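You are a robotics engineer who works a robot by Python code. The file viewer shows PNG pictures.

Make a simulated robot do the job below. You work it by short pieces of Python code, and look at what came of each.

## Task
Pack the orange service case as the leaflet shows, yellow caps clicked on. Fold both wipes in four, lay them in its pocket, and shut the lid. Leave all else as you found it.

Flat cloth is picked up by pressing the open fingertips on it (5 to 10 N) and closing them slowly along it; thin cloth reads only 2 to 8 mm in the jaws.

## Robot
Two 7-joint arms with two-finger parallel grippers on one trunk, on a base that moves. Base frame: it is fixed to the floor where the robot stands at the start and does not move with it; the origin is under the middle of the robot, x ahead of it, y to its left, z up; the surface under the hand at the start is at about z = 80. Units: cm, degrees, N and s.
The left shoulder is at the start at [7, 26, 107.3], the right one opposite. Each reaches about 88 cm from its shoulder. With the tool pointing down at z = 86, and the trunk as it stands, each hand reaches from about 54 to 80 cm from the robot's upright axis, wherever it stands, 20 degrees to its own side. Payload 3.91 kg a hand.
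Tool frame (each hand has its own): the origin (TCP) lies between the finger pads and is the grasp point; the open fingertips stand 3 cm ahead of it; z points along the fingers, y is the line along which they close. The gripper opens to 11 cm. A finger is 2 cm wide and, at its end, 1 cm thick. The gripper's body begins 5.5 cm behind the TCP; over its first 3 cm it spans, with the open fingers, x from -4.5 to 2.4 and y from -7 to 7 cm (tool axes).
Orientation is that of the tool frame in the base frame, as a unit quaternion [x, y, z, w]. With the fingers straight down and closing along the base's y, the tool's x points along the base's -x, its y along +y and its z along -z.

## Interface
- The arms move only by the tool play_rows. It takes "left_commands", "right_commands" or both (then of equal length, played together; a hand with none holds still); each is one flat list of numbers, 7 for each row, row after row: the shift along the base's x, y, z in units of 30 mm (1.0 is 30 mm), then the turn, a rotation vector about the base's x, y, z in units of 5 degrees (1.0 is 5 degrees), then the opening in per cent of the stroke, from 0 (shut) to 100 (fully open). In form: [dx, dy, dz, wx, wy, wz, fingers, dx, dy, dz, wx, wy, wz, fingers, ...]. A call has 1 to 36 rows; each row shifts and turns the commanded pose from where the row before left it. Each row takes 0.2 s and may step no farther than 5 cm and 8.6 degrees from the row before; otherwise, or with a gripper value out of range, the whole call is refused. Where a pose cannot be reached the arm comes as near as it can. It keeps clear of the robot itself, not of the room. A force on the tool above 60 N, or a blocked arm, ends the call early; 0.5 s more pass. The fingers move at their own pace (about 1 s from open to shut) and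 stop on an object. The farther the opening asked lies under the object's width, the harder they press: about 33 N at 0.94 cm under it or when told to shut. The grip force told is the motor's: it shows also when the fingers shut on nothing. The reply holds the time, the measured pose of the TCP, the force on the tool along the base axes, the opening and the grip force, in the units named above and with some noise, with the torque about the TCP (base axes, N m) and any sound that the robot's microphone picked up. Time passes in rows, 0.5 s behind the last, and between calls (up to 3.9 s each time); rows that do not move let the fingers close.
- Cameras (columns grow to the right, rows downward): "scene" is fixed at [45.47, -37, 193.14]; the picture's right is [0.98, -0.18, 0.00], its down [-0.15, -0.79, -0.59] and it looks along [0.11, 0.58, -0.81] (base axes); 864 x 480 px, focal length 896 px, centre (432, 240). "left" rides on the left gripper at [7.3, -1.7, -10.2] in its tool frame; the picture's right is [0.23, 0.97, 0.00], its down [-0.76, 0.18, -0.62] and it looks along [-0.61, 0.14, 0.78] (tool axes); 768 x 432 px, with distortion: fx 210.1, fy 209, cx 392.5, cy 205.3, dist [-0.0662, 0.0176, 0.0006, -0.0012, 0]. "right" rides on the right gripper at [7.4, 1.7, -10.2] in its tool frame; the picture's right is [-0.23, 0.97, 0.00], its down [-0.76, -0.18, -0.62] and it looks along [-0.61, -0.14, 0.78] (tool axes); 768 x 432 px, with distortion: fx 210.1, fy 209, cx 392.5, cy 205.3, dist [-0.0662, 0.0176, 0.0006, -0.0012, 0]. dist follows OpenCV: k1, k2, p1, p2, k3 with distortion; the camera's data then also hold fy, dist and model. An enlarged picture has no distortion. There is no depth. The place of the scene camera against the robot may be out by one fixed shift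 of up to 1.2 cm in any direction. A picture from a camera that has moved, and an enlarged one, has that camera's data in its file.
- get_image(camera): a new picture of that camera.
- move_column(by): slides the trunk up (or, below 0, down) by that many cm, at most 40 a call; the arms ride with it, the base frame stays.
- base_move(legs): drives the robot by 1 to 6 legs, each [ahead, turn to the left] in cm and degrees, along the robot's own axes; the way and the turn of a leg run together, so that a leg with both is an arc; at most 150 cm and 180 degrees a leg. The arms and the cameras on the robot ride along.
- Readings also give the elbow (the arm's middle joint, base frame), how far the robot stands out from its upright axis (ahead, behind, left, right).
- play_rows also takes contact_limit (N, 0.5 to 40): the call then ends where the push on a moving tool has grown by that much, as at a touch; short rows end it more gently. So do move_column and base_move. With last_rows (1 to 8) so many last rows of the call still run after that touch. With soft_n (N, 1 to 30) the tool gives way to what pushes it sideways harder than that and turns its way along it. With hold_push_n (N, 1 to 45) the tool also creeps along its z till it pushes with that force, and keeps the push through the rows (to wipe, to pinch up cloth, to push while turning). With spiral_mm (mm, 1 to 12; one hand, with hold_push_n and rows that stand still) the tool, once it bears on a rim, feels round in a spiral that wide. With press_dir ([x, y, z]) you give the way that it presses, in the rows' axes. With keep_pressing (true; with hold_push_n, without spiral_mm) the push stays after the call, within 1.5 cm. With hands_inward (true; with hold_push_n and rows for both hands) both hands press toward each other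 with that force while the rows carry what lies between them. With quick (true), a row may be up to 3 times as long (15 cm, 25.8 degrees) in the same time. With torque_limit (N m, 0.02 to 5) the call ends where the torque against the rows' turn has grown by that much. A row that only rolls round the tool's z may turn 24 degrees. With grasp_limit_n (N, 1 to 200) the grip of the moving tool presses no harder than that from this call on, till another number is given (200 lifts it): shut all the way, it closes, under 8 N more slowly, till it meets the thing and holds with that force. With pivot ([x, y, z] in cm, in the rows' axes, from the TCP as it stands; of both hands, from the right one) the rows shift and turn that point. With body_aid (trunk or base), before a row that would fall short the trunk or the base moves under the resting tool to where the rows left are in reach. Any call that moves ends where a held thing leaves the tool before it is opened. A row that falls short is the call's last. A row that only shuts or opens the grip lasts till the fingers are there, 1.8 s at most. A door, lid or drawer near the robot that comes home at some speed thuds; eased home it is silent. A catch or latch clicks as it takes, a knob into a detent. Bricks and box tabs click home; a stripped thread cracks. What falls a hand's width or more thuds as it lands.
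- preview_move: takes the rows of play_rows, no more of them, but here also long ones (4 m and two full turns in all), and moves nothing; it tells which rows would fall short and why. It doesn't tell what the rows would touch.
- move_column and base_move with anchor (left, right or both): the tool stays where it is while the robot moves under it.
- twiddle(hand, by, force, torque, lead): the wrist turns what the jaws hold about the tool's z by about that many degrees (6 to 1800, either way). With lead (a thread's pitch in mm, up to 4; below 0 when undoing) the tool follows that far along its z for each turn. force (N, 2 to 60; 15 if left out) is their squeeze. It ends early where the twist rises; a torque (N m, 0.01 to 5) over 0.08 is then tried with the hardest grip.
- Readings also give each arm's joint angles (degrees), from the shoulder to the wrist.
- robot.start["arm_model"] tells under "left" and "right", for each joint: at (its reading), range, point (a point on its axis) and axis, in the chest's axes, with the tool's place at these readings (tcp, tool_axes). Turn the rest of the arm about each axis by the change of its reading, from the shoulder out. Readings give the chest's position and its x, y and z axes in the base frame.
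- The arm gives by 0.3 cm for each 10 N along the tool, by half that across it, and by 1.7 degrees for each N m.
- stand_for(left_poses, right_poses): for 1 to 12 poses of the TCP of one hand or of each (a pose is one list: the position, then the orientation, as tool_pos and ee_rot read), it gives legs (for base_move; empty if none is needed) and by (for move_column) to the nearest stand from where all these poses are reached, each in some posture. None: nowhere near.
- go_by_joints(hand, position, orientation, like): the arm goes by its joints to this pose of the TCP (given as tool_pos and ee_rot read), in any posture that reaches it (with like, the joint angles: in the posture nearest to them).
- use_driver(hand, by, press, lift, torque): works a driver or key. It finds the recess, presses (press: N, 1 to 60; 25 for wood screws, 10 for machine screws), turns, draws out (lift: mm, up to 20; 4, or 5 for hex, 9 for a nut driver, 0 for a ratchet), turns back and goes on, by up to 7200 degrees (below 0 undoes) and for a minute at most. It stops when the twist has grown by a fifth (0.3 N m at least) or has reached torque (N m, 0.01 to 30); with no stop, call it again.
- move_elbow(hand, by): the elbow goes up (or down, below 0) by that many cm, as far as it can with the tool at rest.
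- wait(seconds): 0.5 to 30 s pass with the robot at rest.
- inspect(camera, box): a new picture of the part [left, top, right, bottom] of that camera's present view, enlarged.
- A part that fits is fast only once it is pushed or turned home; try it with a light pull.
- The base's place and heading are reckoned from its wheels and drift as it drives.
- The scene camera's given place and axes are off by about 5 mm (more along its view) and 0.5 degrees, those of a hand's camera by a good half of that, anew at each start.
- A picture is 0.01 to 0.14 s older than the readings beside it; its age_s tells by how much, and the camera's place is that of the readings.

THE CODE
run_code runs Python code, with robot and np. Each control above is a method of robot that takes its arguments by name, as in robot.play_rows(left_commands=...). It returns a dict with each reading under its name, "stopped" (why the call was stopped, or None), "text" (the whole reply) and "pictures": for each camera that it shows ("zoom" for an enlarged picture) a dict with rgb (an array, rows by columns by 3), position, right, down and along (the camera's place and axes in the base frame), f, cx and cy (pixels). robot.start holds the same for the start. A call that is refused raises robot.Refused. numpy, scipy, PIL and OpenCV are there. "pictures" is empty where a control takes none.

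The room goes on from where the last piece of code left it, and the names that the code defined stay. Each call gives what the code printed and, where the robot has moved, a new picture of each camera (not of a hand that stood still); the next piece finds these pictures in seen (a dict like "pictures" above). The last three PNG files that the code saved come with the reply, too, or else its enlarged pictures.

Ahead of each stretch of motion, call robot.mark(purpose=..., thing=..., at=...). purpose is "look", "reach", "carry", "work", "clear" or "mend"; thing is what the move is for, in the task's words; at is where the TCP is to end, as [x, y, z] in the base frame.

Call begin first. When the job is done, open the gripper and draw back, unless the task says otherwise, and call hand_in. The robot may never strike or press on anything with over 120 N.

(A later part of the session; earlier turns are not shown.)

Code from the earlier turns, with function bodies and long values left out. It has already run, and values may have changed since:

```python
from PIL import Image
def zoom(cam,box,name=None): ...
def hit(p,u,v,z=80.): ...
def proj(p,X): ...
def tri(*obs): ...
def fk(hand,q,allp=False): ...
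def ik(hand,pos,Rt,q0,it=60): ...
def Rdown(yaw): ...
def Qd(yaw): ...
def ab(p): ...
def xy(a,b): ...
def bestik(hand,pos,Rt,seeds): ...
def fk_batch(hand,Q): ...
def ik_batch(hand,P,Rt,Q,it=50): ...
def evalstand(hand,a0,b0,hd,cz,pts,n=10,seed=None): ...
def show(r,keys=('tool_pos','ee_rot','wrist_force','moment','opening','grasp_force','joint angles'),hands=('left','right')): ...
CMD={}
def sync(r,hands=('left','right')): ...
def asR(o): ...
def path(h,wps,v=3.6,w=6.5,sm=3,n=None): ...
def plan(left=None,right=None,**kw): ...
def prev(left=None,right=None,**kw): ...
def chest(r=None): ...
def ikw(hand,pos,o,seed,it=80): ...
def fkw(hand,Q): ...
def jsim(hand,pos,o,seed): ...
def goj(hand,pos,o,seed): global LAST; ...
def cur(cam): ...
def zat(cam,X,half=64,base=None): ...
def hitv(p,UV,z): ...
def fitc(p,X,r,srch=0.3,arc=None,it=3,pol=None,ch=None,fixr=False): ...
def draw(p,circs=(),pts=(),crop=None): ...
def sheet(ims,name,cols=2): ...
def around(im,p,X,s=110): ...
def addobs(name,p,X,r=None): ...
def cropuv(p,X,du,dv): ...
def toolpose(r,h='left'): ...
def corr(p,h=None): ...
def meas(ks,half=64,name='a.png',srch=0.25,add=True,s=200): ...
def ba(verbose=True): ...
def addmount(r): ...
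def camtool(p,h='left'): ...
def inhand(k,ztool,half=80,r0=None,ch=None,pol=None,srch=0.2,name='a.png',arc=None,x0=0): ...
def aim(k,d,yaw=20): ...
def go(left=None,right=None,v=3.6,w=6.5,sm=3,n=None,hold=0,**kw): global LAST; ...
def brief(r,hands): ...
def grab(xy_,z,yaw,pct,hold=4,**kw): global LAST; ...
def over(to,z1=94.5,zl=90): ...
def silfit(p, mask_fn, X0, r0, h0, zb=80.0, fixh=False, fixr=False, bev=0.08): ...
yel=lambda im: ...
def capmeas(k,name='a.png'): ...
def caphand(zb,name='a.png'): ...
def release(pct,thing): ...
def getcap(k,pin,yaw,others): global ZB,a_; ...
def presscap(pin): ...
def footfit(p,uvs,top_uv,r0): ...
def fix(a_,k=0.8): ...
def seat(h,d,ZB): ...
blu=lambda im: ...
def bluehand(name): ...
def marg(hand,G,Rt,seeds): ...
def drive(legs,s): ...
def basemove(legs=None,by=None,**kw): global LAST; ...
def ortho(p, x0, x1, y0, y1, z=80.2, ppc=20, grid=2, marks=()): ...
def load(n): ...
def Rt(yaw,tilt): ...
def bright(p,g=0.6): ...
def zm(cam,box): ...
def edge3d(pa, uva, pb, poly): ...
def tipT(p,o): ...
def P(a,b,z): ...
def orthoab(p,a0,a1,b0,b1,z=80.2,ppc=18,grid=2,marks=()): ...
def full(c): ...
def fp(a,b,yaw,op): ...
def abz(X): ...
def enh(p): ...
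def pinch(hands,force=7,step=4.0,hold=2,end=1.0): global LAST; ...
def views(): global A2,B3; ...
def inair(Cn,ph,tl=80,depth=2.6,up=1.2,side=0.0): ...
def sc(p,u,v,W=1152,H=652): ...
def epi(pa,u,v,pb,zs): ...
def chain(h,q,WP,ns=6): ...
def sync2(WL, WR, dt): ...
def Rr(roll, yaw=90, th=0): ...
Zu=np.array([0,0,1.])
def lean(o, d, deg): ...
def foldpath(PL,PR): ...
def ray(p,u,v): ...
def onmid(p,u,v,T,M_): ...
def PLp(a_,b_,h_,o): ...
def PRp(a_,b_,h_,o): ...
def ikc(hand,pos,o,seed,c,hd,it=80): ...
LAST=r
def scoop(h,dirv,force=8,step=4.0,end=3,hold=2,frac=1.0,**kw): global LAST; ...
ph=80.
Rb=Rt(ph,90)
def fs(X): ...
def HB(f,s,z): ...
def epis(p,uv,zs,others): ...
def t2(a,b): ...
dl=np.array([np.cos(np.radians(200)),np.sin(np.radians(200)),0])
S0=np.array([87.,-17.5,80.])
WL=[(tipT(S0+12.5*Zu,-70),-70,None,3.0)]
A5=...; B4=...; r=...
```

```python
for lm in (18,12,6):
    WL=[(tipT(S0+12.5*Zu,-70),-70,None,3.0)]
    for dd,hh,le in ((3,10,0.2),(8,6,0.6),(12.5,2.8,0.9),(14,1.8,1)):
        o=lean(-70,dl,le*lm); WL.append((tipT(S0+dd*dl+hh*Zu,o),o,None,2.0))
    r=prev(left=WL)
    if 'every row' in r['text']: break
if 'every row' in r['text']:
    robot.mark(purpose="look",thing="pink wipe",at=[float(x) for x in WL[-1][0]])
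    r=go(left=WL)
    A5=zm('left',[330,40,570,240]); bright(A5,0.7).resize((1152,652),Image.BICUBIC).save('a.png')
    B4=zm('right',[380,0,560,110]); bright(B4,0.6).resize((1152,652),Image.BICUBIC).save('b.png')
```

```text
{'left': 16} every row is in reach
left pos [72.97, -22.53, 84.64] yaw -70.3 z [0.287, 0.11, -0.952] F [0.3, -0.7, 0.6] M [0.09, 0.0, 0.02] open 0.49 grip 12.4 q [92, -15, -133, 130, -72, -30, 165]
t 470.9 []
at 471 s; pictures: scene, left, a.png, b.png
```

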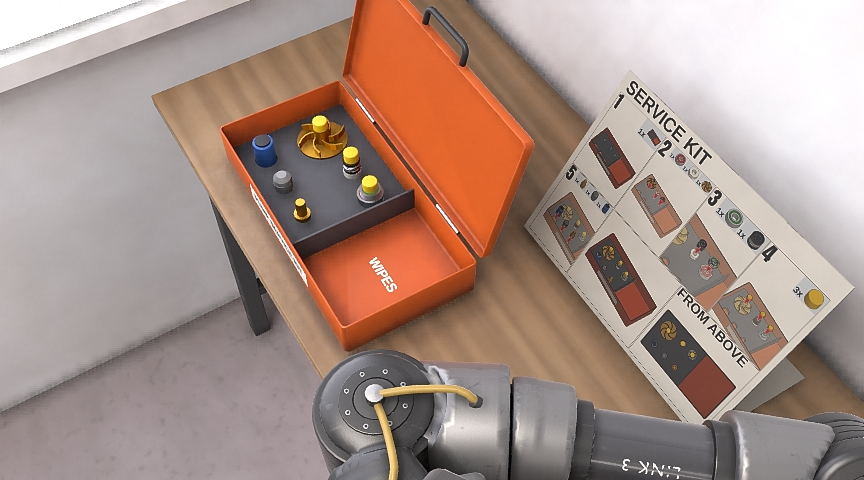

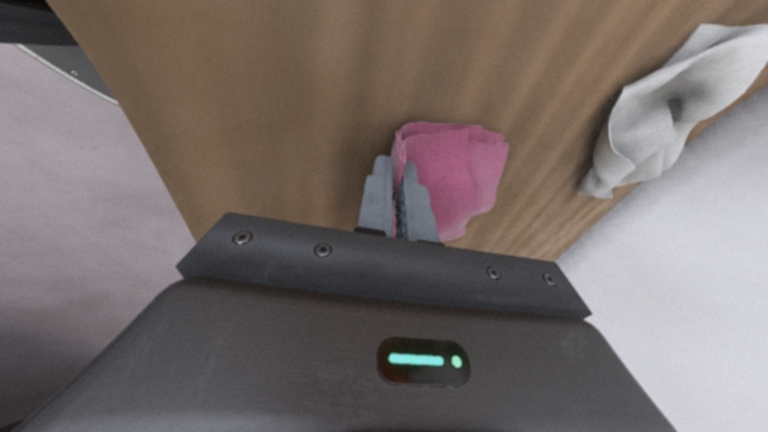

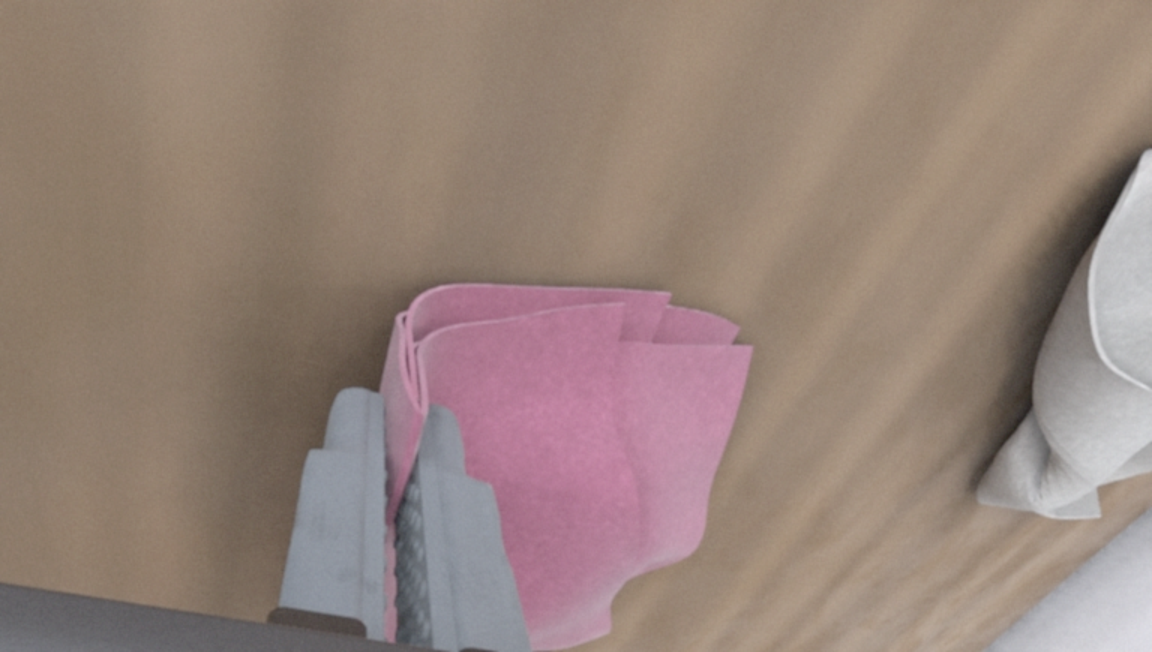

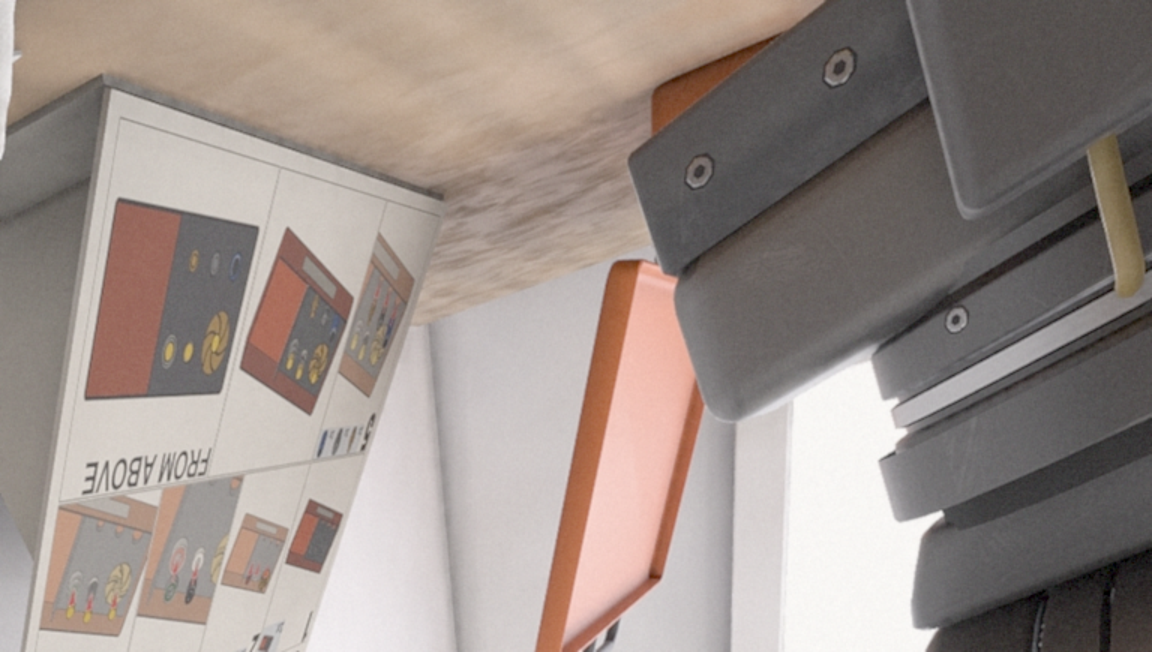

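```python
Cs=[hit(*sc(A5,*uv),z) for uv,z in (((625,303),81.3),((670,293),80.7),((740,327),80.2),((753,347),80.9))]
for c in Cs: print(np.round(c,1))
print(np.round([[np.linalg.norm((a_-b_)[:2]) for a_ in Cs] for b_ in Cs],1))
ortho(full('left'),66,92,-36,-10,z=80.8,ppc=30).save('c.png')
```

```text
[ 77.7 -17.1  81.3]
[ 79.2 -16.3  80.7]
[ 82.7 -15.9  80.2]
[ 82.8 -16.1  80.9]
[[0.  1.7 5.2 5.2]
 [1.7 0.  3.5 3.6]
 [5.2 3.5 0.  0.3]
 [5.2 3.6 0.3 0. ]]
at 471 s; pictures: c.png
```

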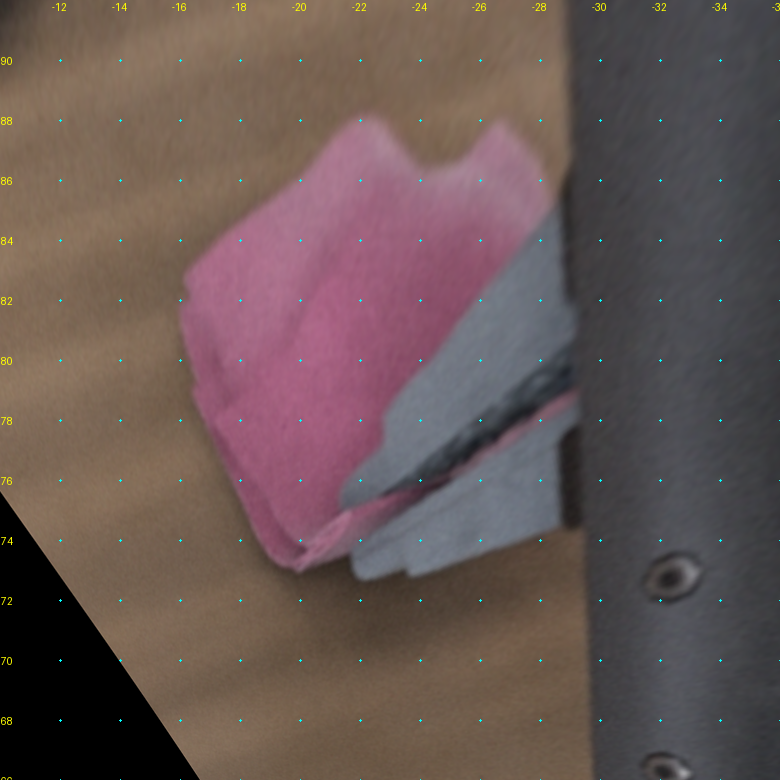

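```python
ph=110.; fdir=np.array([np.cos(np.radians(ph)),np.sin(np.radians(ph)),0]); sdir=np.array([fdir[1],-fdir[0],0])
H=np.array([84.,-23.,113.])
WL=[(tipT([78,-21,93],-80),-80),(tipT([82,-22,105],-140),-140),(tipT([83.5,-23,111],-200),-200),(tipT(H,-250),-250)]
oP=Rt(ph,80)
pre=H-9*Zu-17*fdir
WR=[((87,-41,103),Rt(90,80)),((89,-41.5,104),Rt(100,80)),(pre-0.5*fdir,oP),(pre,oP,22)]
WL2,WR2=sync2(WL,WR,[4,7.4,7.4,6.2])
r=prev(left=WL2,right=WR2,w=8.3)
if 'every row' in r['text']:
    robot.mark(purpose="mend",thing="pink wipe",at=[float(x) for x in WL[-1][0]])
    r=go(left=WL2,right=WR2,w=8.3)
    A2=zm('left',[290,10,510,230]); B3=zm('right',[300,40,500,240])
    bright(A2,0.7).resize((1152,652),Image.BICUBIC).save('a.png'); bright(B3,0.5).resize((1152,652),Image.BICUBIC).save('b.png')
```

```text
{'left': 27, 'right': 27} every row is in reach
left pos [83.97, -22.98, 115.99] yaw 110.1 z [-0.002, -0.003, -1.0] F [-0.1, -0.7, 0.0] M [0.09, 0.0, 0.01] open 0.46 grip 10.6 q [136, 12, -117, 115, -56, 34, -57]
right pos [89.71, -38.96, 103.88] yaw 110.0 z [-0.337, 0.925, -0.174] F [-1.2, 0.0, 0.8] M [-0.1, -0.04, -0.11] open 2.44 grip 0.1 q [77, 39, -96, 93, -17, 51, 59]
t 476.8 []
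at 477 s; pictures: scene, right, left, a.png, b.png
```

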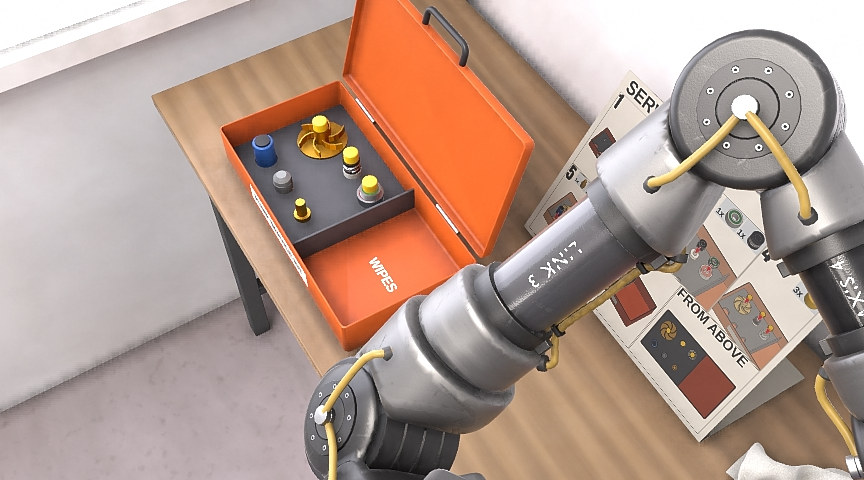

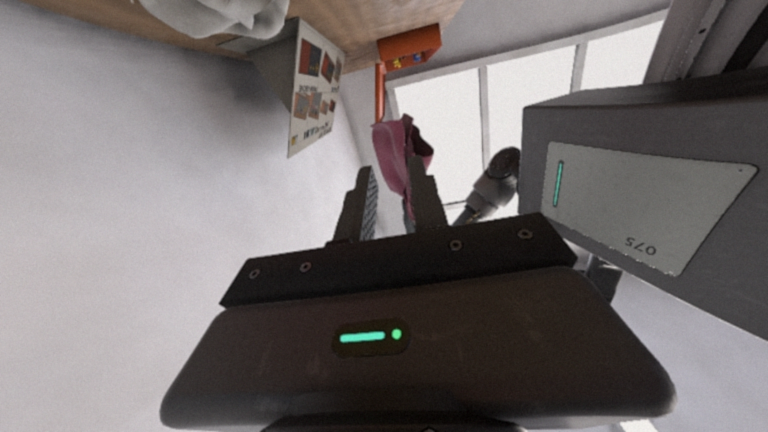

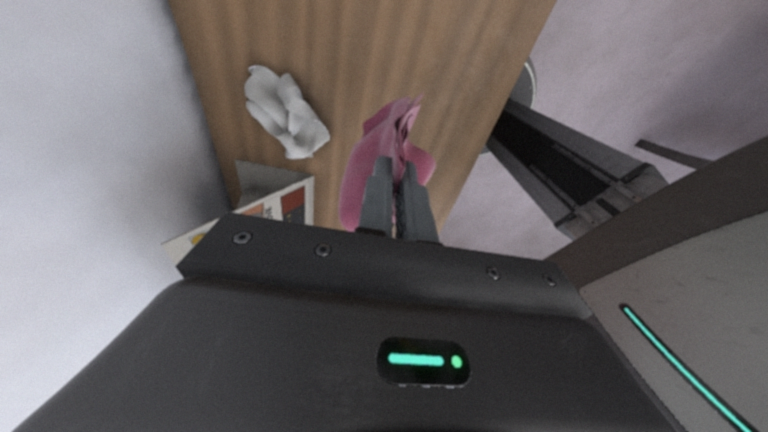

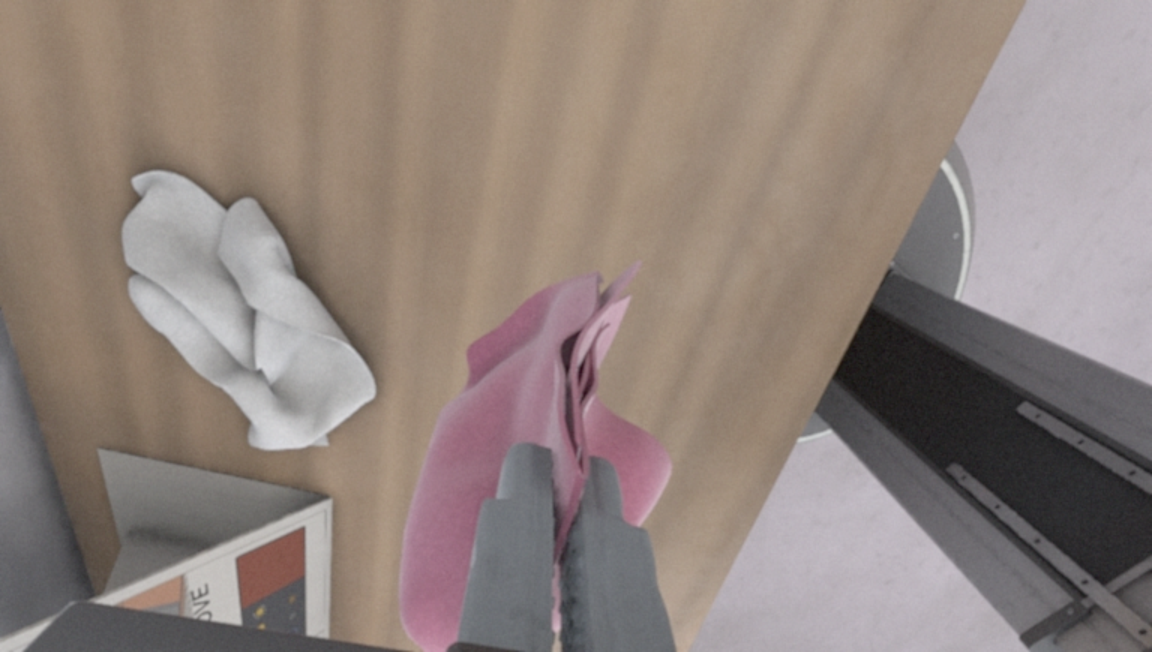

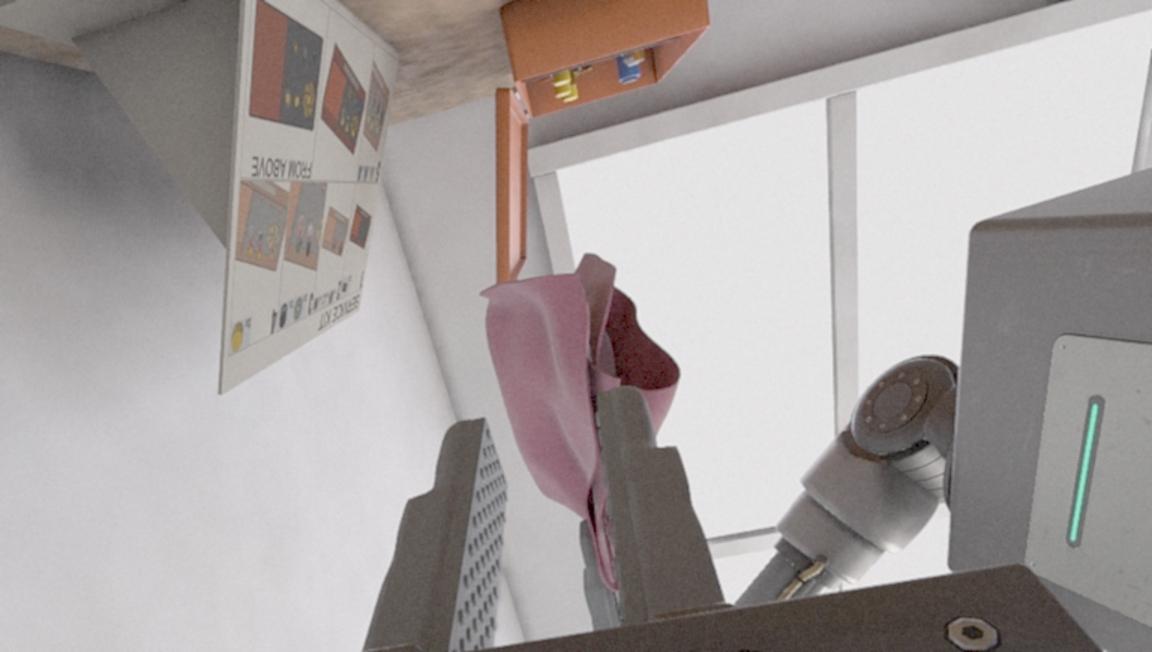

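```python
A2=zm('left',[365,80,455,150]); B3=zm('right',[360,105,450,185])
bright(A2,0.7).resize((1152,652),Image.BICUBIC).save('a.png'); bright(B3,0.5).resize((1152,652),Image.BICUBIC).save('b.png')
def fs(X): X=np.array(X)-H; return np.round([X@fdir,X@sdir,X[2]],1).tolist()
```

```text
at 477 s; pictures: a.png, b.png
```

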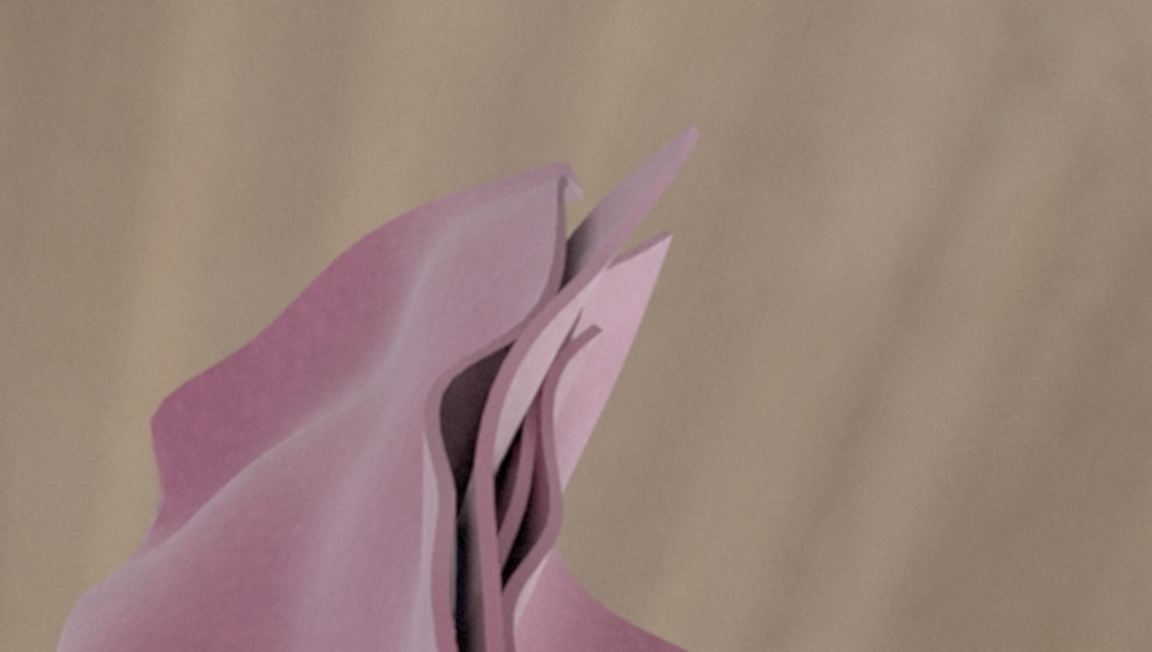

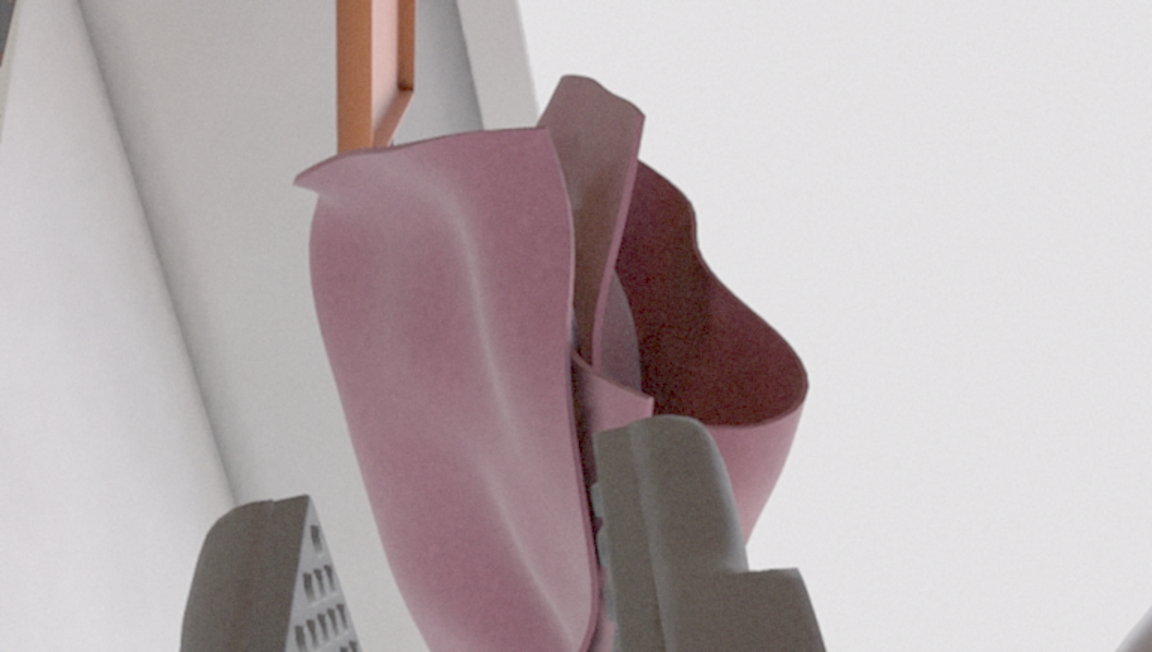

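```python
print('OL',t2(sc(A2,580,195),sc(B3,548,128)),t2(sc(A2,563,165),sc(B3,548,128)))
print('IF',t2(sc(A2,670,235),sc(B3,645,115)))
print('IL',t2(sc(A2,697,128),sc(B3,652,400)))
print('OLcrease',t2(sc(A2,152,418),sc(B3,295,182)))
for uv in ((600,330),(563,290),(430,395),(565,170),(400,213),(600,255),(510,345)):
    print(uv)
    for z in (-3,-5,-7,-9,-11):
        X=hit(*sc(A2,*uv),z+H[2]); print('   ',fs(X),np.round(proj(B3,X)*1.5).astype(int).tolist())
```

```text
OL ([-2.9, -1.3, -11.9], 0.13) ([-3.1, -1.2, -11.9], 0.02)
IF ([-2.7, -2.6, -11.7], 0.02)
IL ([-4.4, -1.9, -8.1], 0.0)
OLcrease ([0.8, 3.2, -11.6], 0.03)
(600, 330)
    [-3.5, -0.7, -3.0] [631, 699]
    [-3.0, -1.0, -5.0] [626, 574]
    [-2.5, -1.4, -7.0] [621, 444]
    [-2.1, -1.7, -9.0] [616, 309]
    [-1.6, -2.0, -11.0] [610, 167]
(563, 290)
    [-3.7, -0.4, -3.0] [609, 709]
    [-3.3, -0.6, -5.0] [601, 585]
    [-2.8, -0.9, -7.0] [592, 456]
    [-2.4, -1.1, -9.0] [584, 320]
    [-2.0, -1.4, -11.0] [574, 179]
(430, 395)
    [-2.7, 0.5, -3.0] [557, 692]
    [-2.1, 0.4, -5.0] [542, 571]
    [-1.5, 0.2, -7.0] [527, 446]
    [-1.0, 0.0, -9.0] [511, 317]
    [-0.4, -0.1, -11.0] [494, 183]
(565, 170)
    [-4.5, -0.1, -3.0] [597, 734]
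    [-4.2, -0.4, -5.0] [587, 610]
    [-3.9, -0.6, -7.0] [576, 480]
    [-3.6, -0.8, -9.0] [565, 343]
    [-3.2, -1.1, -11.0] [553, 197]
(400, 213)
    [-4.0, 1.1, -3.0] [526, 732]
    [-3.6, 1.0, -5.0] [505, 611]
    [-3.2, 0.9, -7.0] [484, 485]
    [-2.8, 0.8, -9.0] [461, 353]
    [-2.3, 0.7, -11.0] [438, 215]
(600, 255)
    [-4.0, -0.6, -3.0] [622, 715]
    [-3.6, -0.9, -5.0] [616, 590]
    [-3.2, -1.2, -7.0] [610, 459]
    [-2.8, -1.4, -9.0] [603, 323]
    [-2.4, -1.7, -11.0] [596, 179]
(510, 345)
    [-3.2, -0.0, -3.0] [590, 699]
    [-2.7, -0.3, -5.0] [579, 577]
    [-2.2, -0.5, -7.0] [568, 449]
    [-1.7, -0.7, -9.0] [556, 317]
    [-1.2, -0.9, -11.0] [544, 179]
at 477 s; pictures: none, as the robot has not moved
```

```python
Cn=tri(sc(A2,697,128),sc(B3,652,400))[0]
Rg,zg,G=inair(Cn,80,depth=2.0,up=1.0)
robot.mark(purpose="mend",thing="pink wipe",at=[float(x) for x in G])
r=go(right=[(G-3.6*zg,Rg,15)],v=2.5)
A2=zm('left',[365,50,475,150]); B3=zm('right',[340,90,460,200])
bright(A2,0.7).resize((1152,652),Image.BICUBIC).save('a.png'); bright(B3,0.5).resize((1152,652),Image.BICUBIC).save('b.png')
```

```text
right pos [82.76, -32.21, 106.94] yaw 80.0 z [0.17, 0.97, -0.173] F [-2.1, 0.3, 0.7] M [-0.1, -0.01, -0.26] open 1.75 grip 0.1 q [68, 43, -91, 129, -5, -9, 69]
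t 479.0 []
at 479 s; pictures: scene, right, a.png, b.png
```

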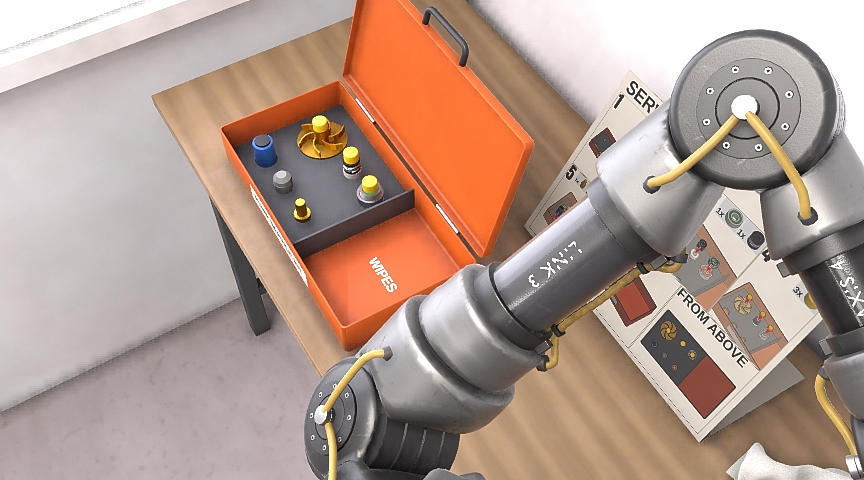

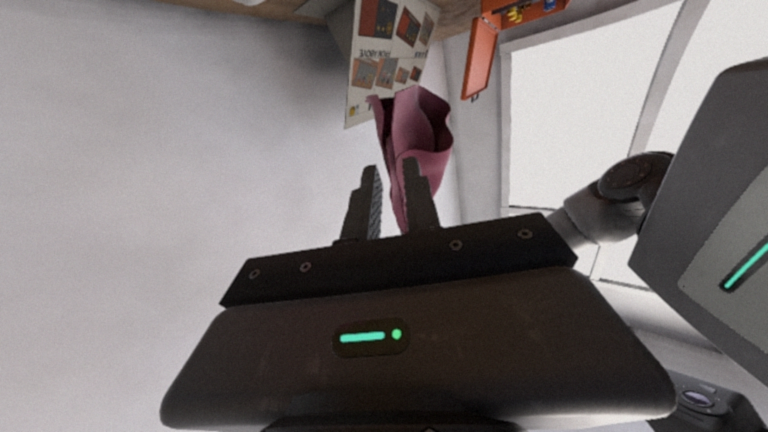

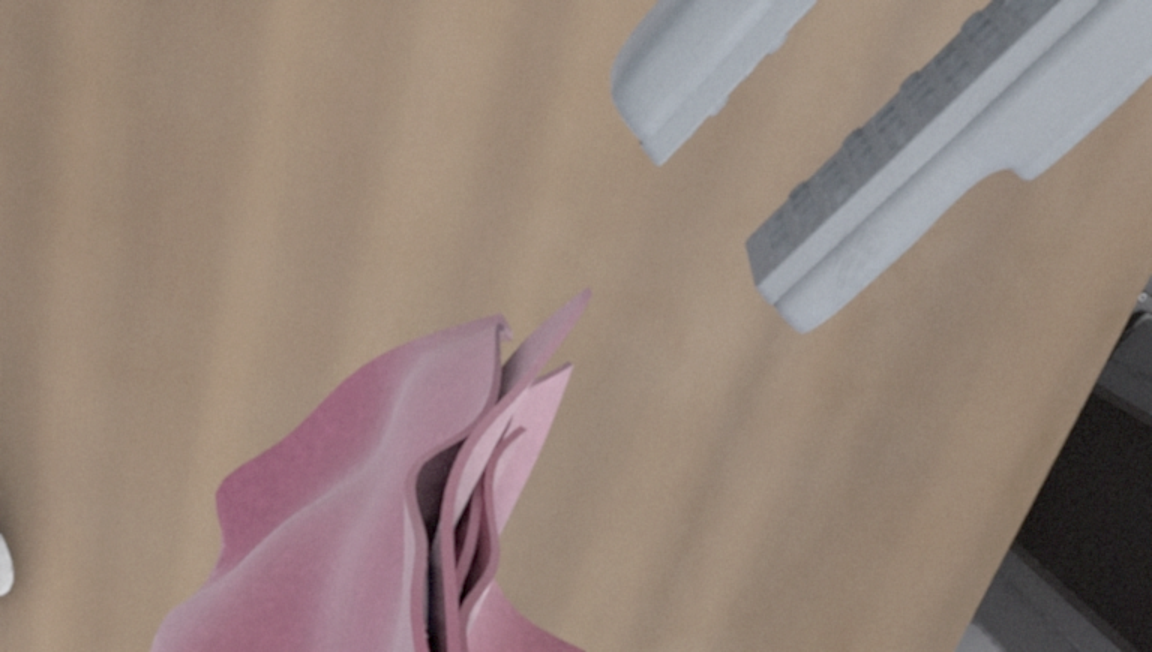

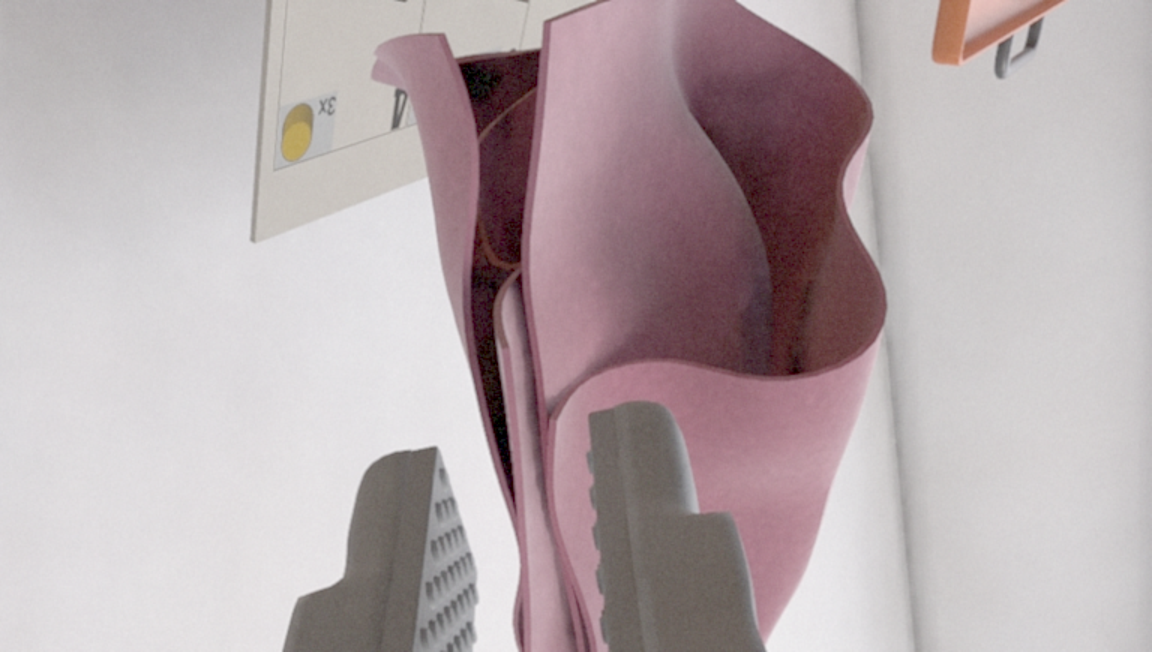

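```python
Rg,zg,G=inair(Cn,80,depth=1.7,up=0.8)
robot.mark(purpose="mend",thing="pink wipe",at=[float(x) for x in G])
r=go(right=[(G,Rg,15)],v=1.2,sm=2)
A2=zm('left',[365,50,475,150]); bright(A2,0.7).resize((1152,652),Image.BICUBIC).save('c.png')
r=go(right=[(None,None,0)],sm=1,n=1,hold=1,grasp_limit_n=20)
A2=zm('left',[365,50,475,150]); B3=zm('right',[340,90,460,200])
bright(A2,0.7).resize((1152,652),Image.BICUBIC).save('a.png'); bright(B3,0.5).resize((1152,652),Image.BICUBIC).save('b.png')
```

```text
right pos [83.38, -29.0, 106.19] yaw 80.1 z [0.168, 0.97, -0.173] F [-2.1, 0.2, 0.7] M [-0.09, -0.02, -0.26] open 1.75 grip 0.1 q [68, 37, -92, 126, -4, -11, 69]
t 480.2 []
right pos [83.35, -29.01, 106.15] yaw 80.0 z [0.171, 0.97, -0.174] F [-2.1, 0.5, 0.9] M [-0.12, -0.03, -0.27] open 0.26 grip 33.4 q [68, 37, -92, 126, -4, -11, 69]
t 481.4 []
at 482 s; pictures: scene, right, c.png, a.png, b.png
```

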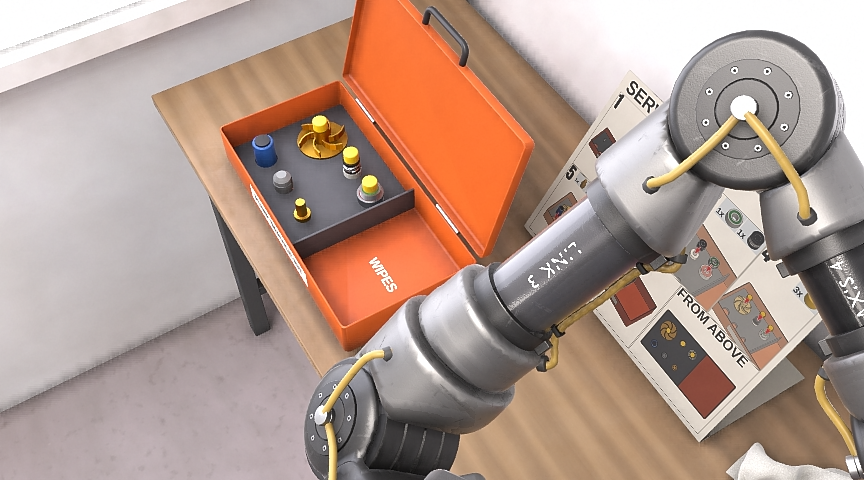

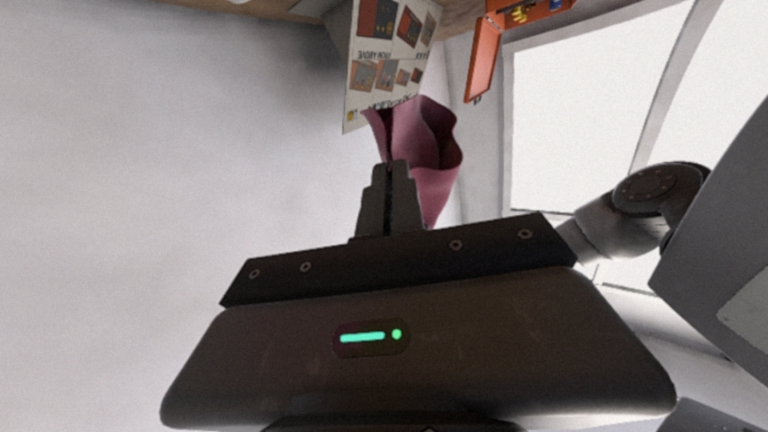

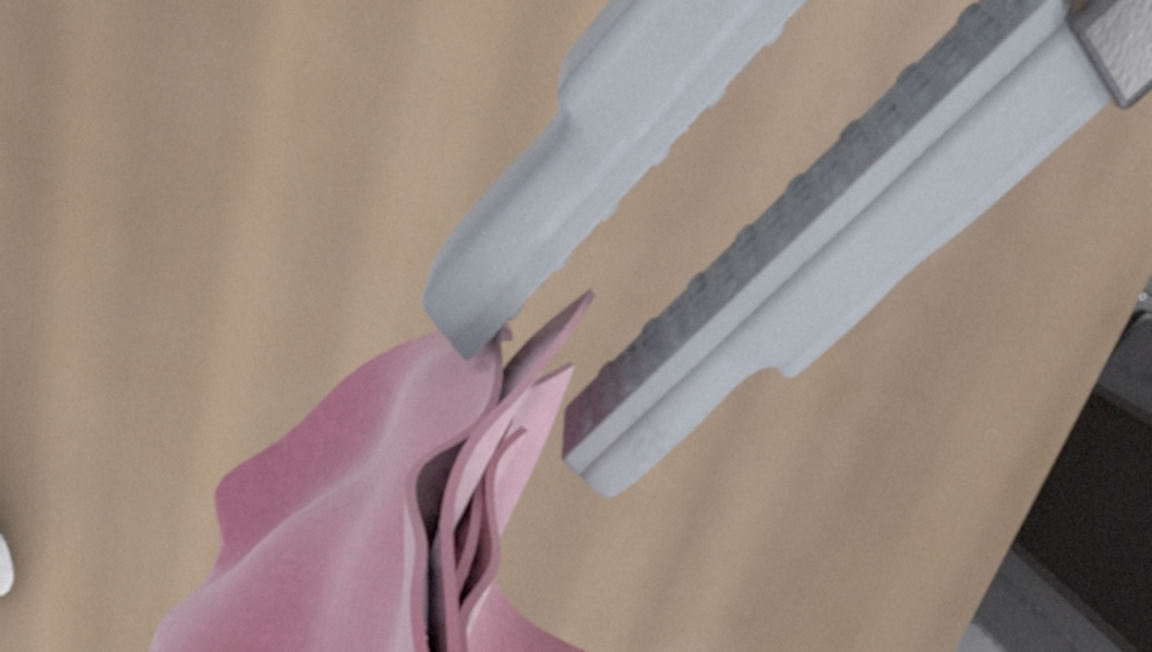

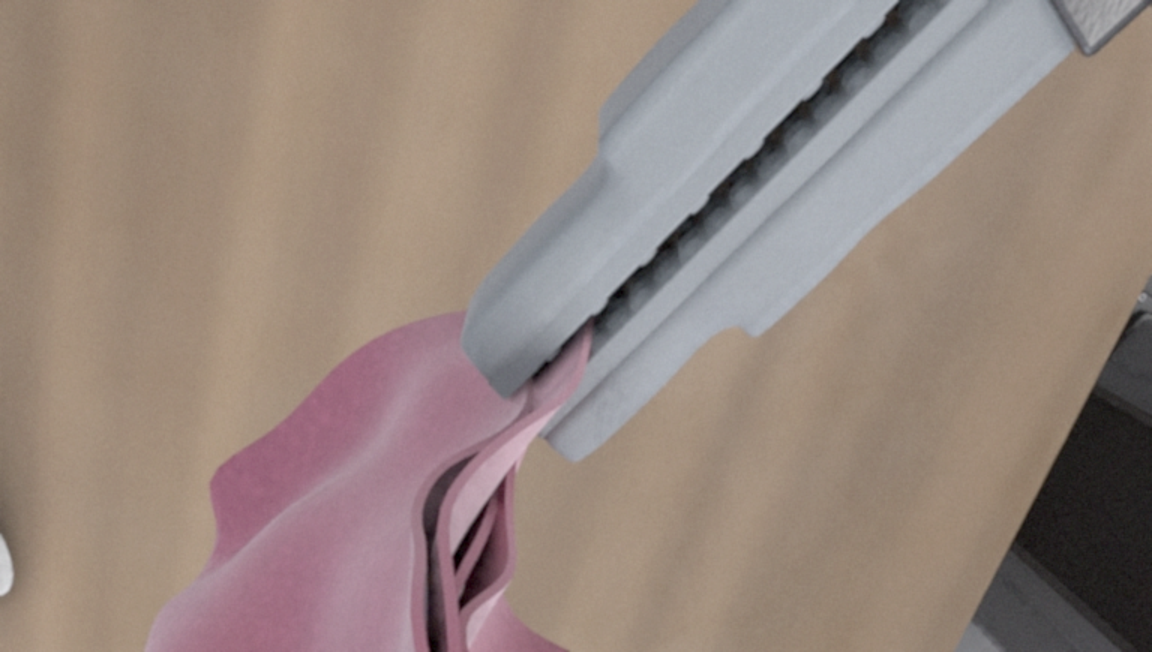

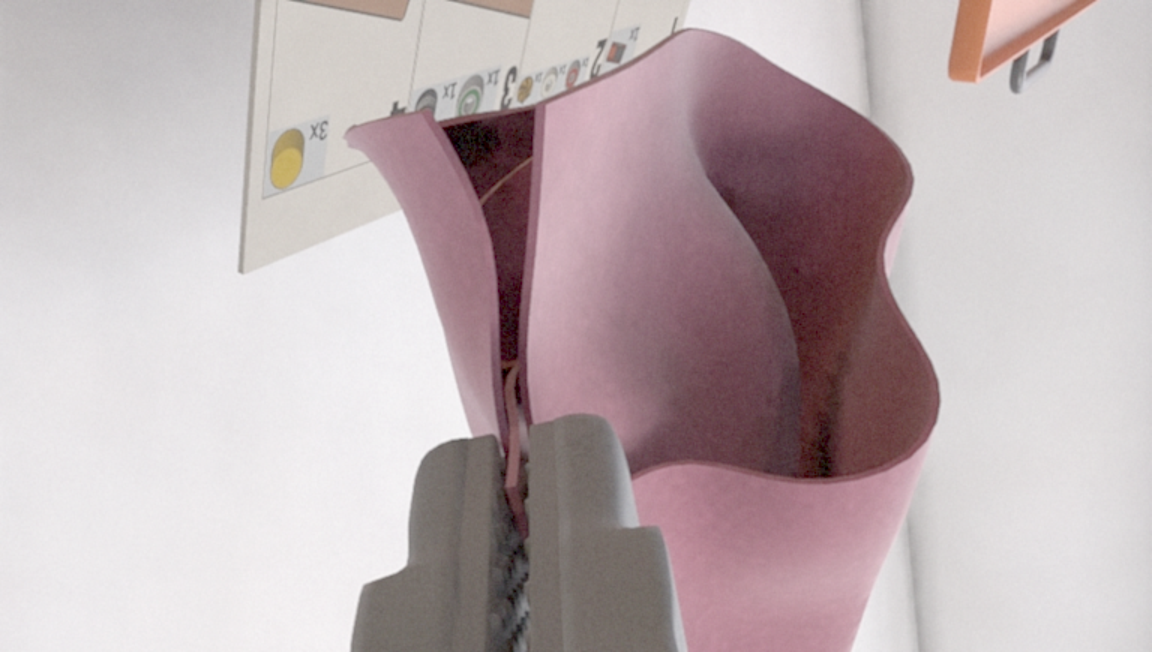

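```python
sh=np.array([2.5,-6,10.5])
L1_=CMD['left'][0]+sh; R1_=CMD['right'][0]+sh
WL=[(L1_,-250,0),(L1_+[0,0.5,1],-250,30),(L1_+[0,6,3],-235,30),((88,-14,124),Rt(-165,15),25),((88,-14,112),Rt(-115,50),22),((88,-20,104),Rt(-90,80),22)]
WR=[(R1_,Rg),(R1_+[0,-0.5,0],Rg),(R1_+[0,-3,2],Rt(82,65)),((88,-40,123),Rt(88,10)),((88,-40,124),90),((88,-40,124.05),90)]
WL2,WR2=sync2(WL,WR,[3.5,2,2.5,9,8,5])
r=prev(left=WL2,right=WR2,w=8.3)
chain('left',np.array(LAST['left_joint angles']),[w_[:2] for w_ in WL]+[((88,-33,102),Rt(-90,80))],4)
```

```text
{'left': 32, 'right': 32} every row is in reach
   left [ 86.5 -29.  126.5] [146, 1, -118, 93, -59, 54, -66] 0.0 23.8
   left [ 86.5 -28.5 127.5] [147, 1, -119, 93, -59, 55, -68] 0.0 23.3
   left [ 86.5 -23.  129.5] [150, 7, -122, 96, -62, 57, -59] 0.0 20.2
   left [ 88 -14 124] [142, 16, -131, 95, -65, 63, -4] 0.0 16.4
   left [ 88 -14 112] [108, 46, -107, 103, -46, 50, 52] 0.0 38.2
   left [ 88 -20 104] [67, 54, -87, 111, -13, 29, 63] 0.0 32.8
   left [ 88 -33 102] [63, 36, -83, 108, -15, 14, 62] 0.0 35.9
at 482 s; pictures: scene
```

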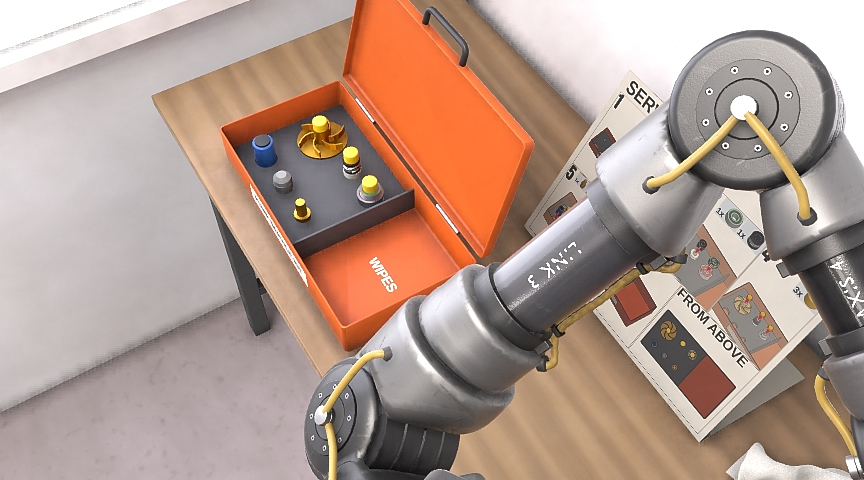

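```python
WL[-2]=((88,-17,112),Rt(-115,50),22); WL[-1]=((88,-23,104),Rt(-90,80),22)
WL2,WR2=sync2(WL,WR,[3.5,2,2.5,9,8,5])
robot.mark(purpose="mend",thing="pink wipe",at=[88,-23,104])
r=go(left=WL2,right=WR2,w=8.3)
print(LAST['left_elbow'])
def views2():
    global A2,B3
    A2=zm('left',[290,0,520,240]); B3=zm('right',[300,50,480,220])
    bright(A2,0.6).resize((1152,652),Image.BICUBIC).save('a.png'); bright(B3,0.6).resize((1152,652),Image.BICUBIC).save('b.png')
views2()
```

```text
left pos [88.06, -22.94, 103.93] yaw -90.2 z [-0.004, -0.985, -0.171] F [0.0, 0.0, -0.3] M [-0.05, 0.01, -0.01] open 2.48 grip 0.0 q [67, 50, -87, 111, -12, 25, 64]
right pos [87.92, -39.97, 123.92] yaw 90.1 z [0.003, 0.0, -1.0] F [0.0, -0.5, -0.9] M [0.07, 0.0, -0.01] open 0.26 grip 20.3 q [138, 9, -113, 97, -70, 45, 87]
t 488.6 []
[72.0, 21.3, 114.2]
at 489 s; pictures: scene, right, left, a.png, b.png
```

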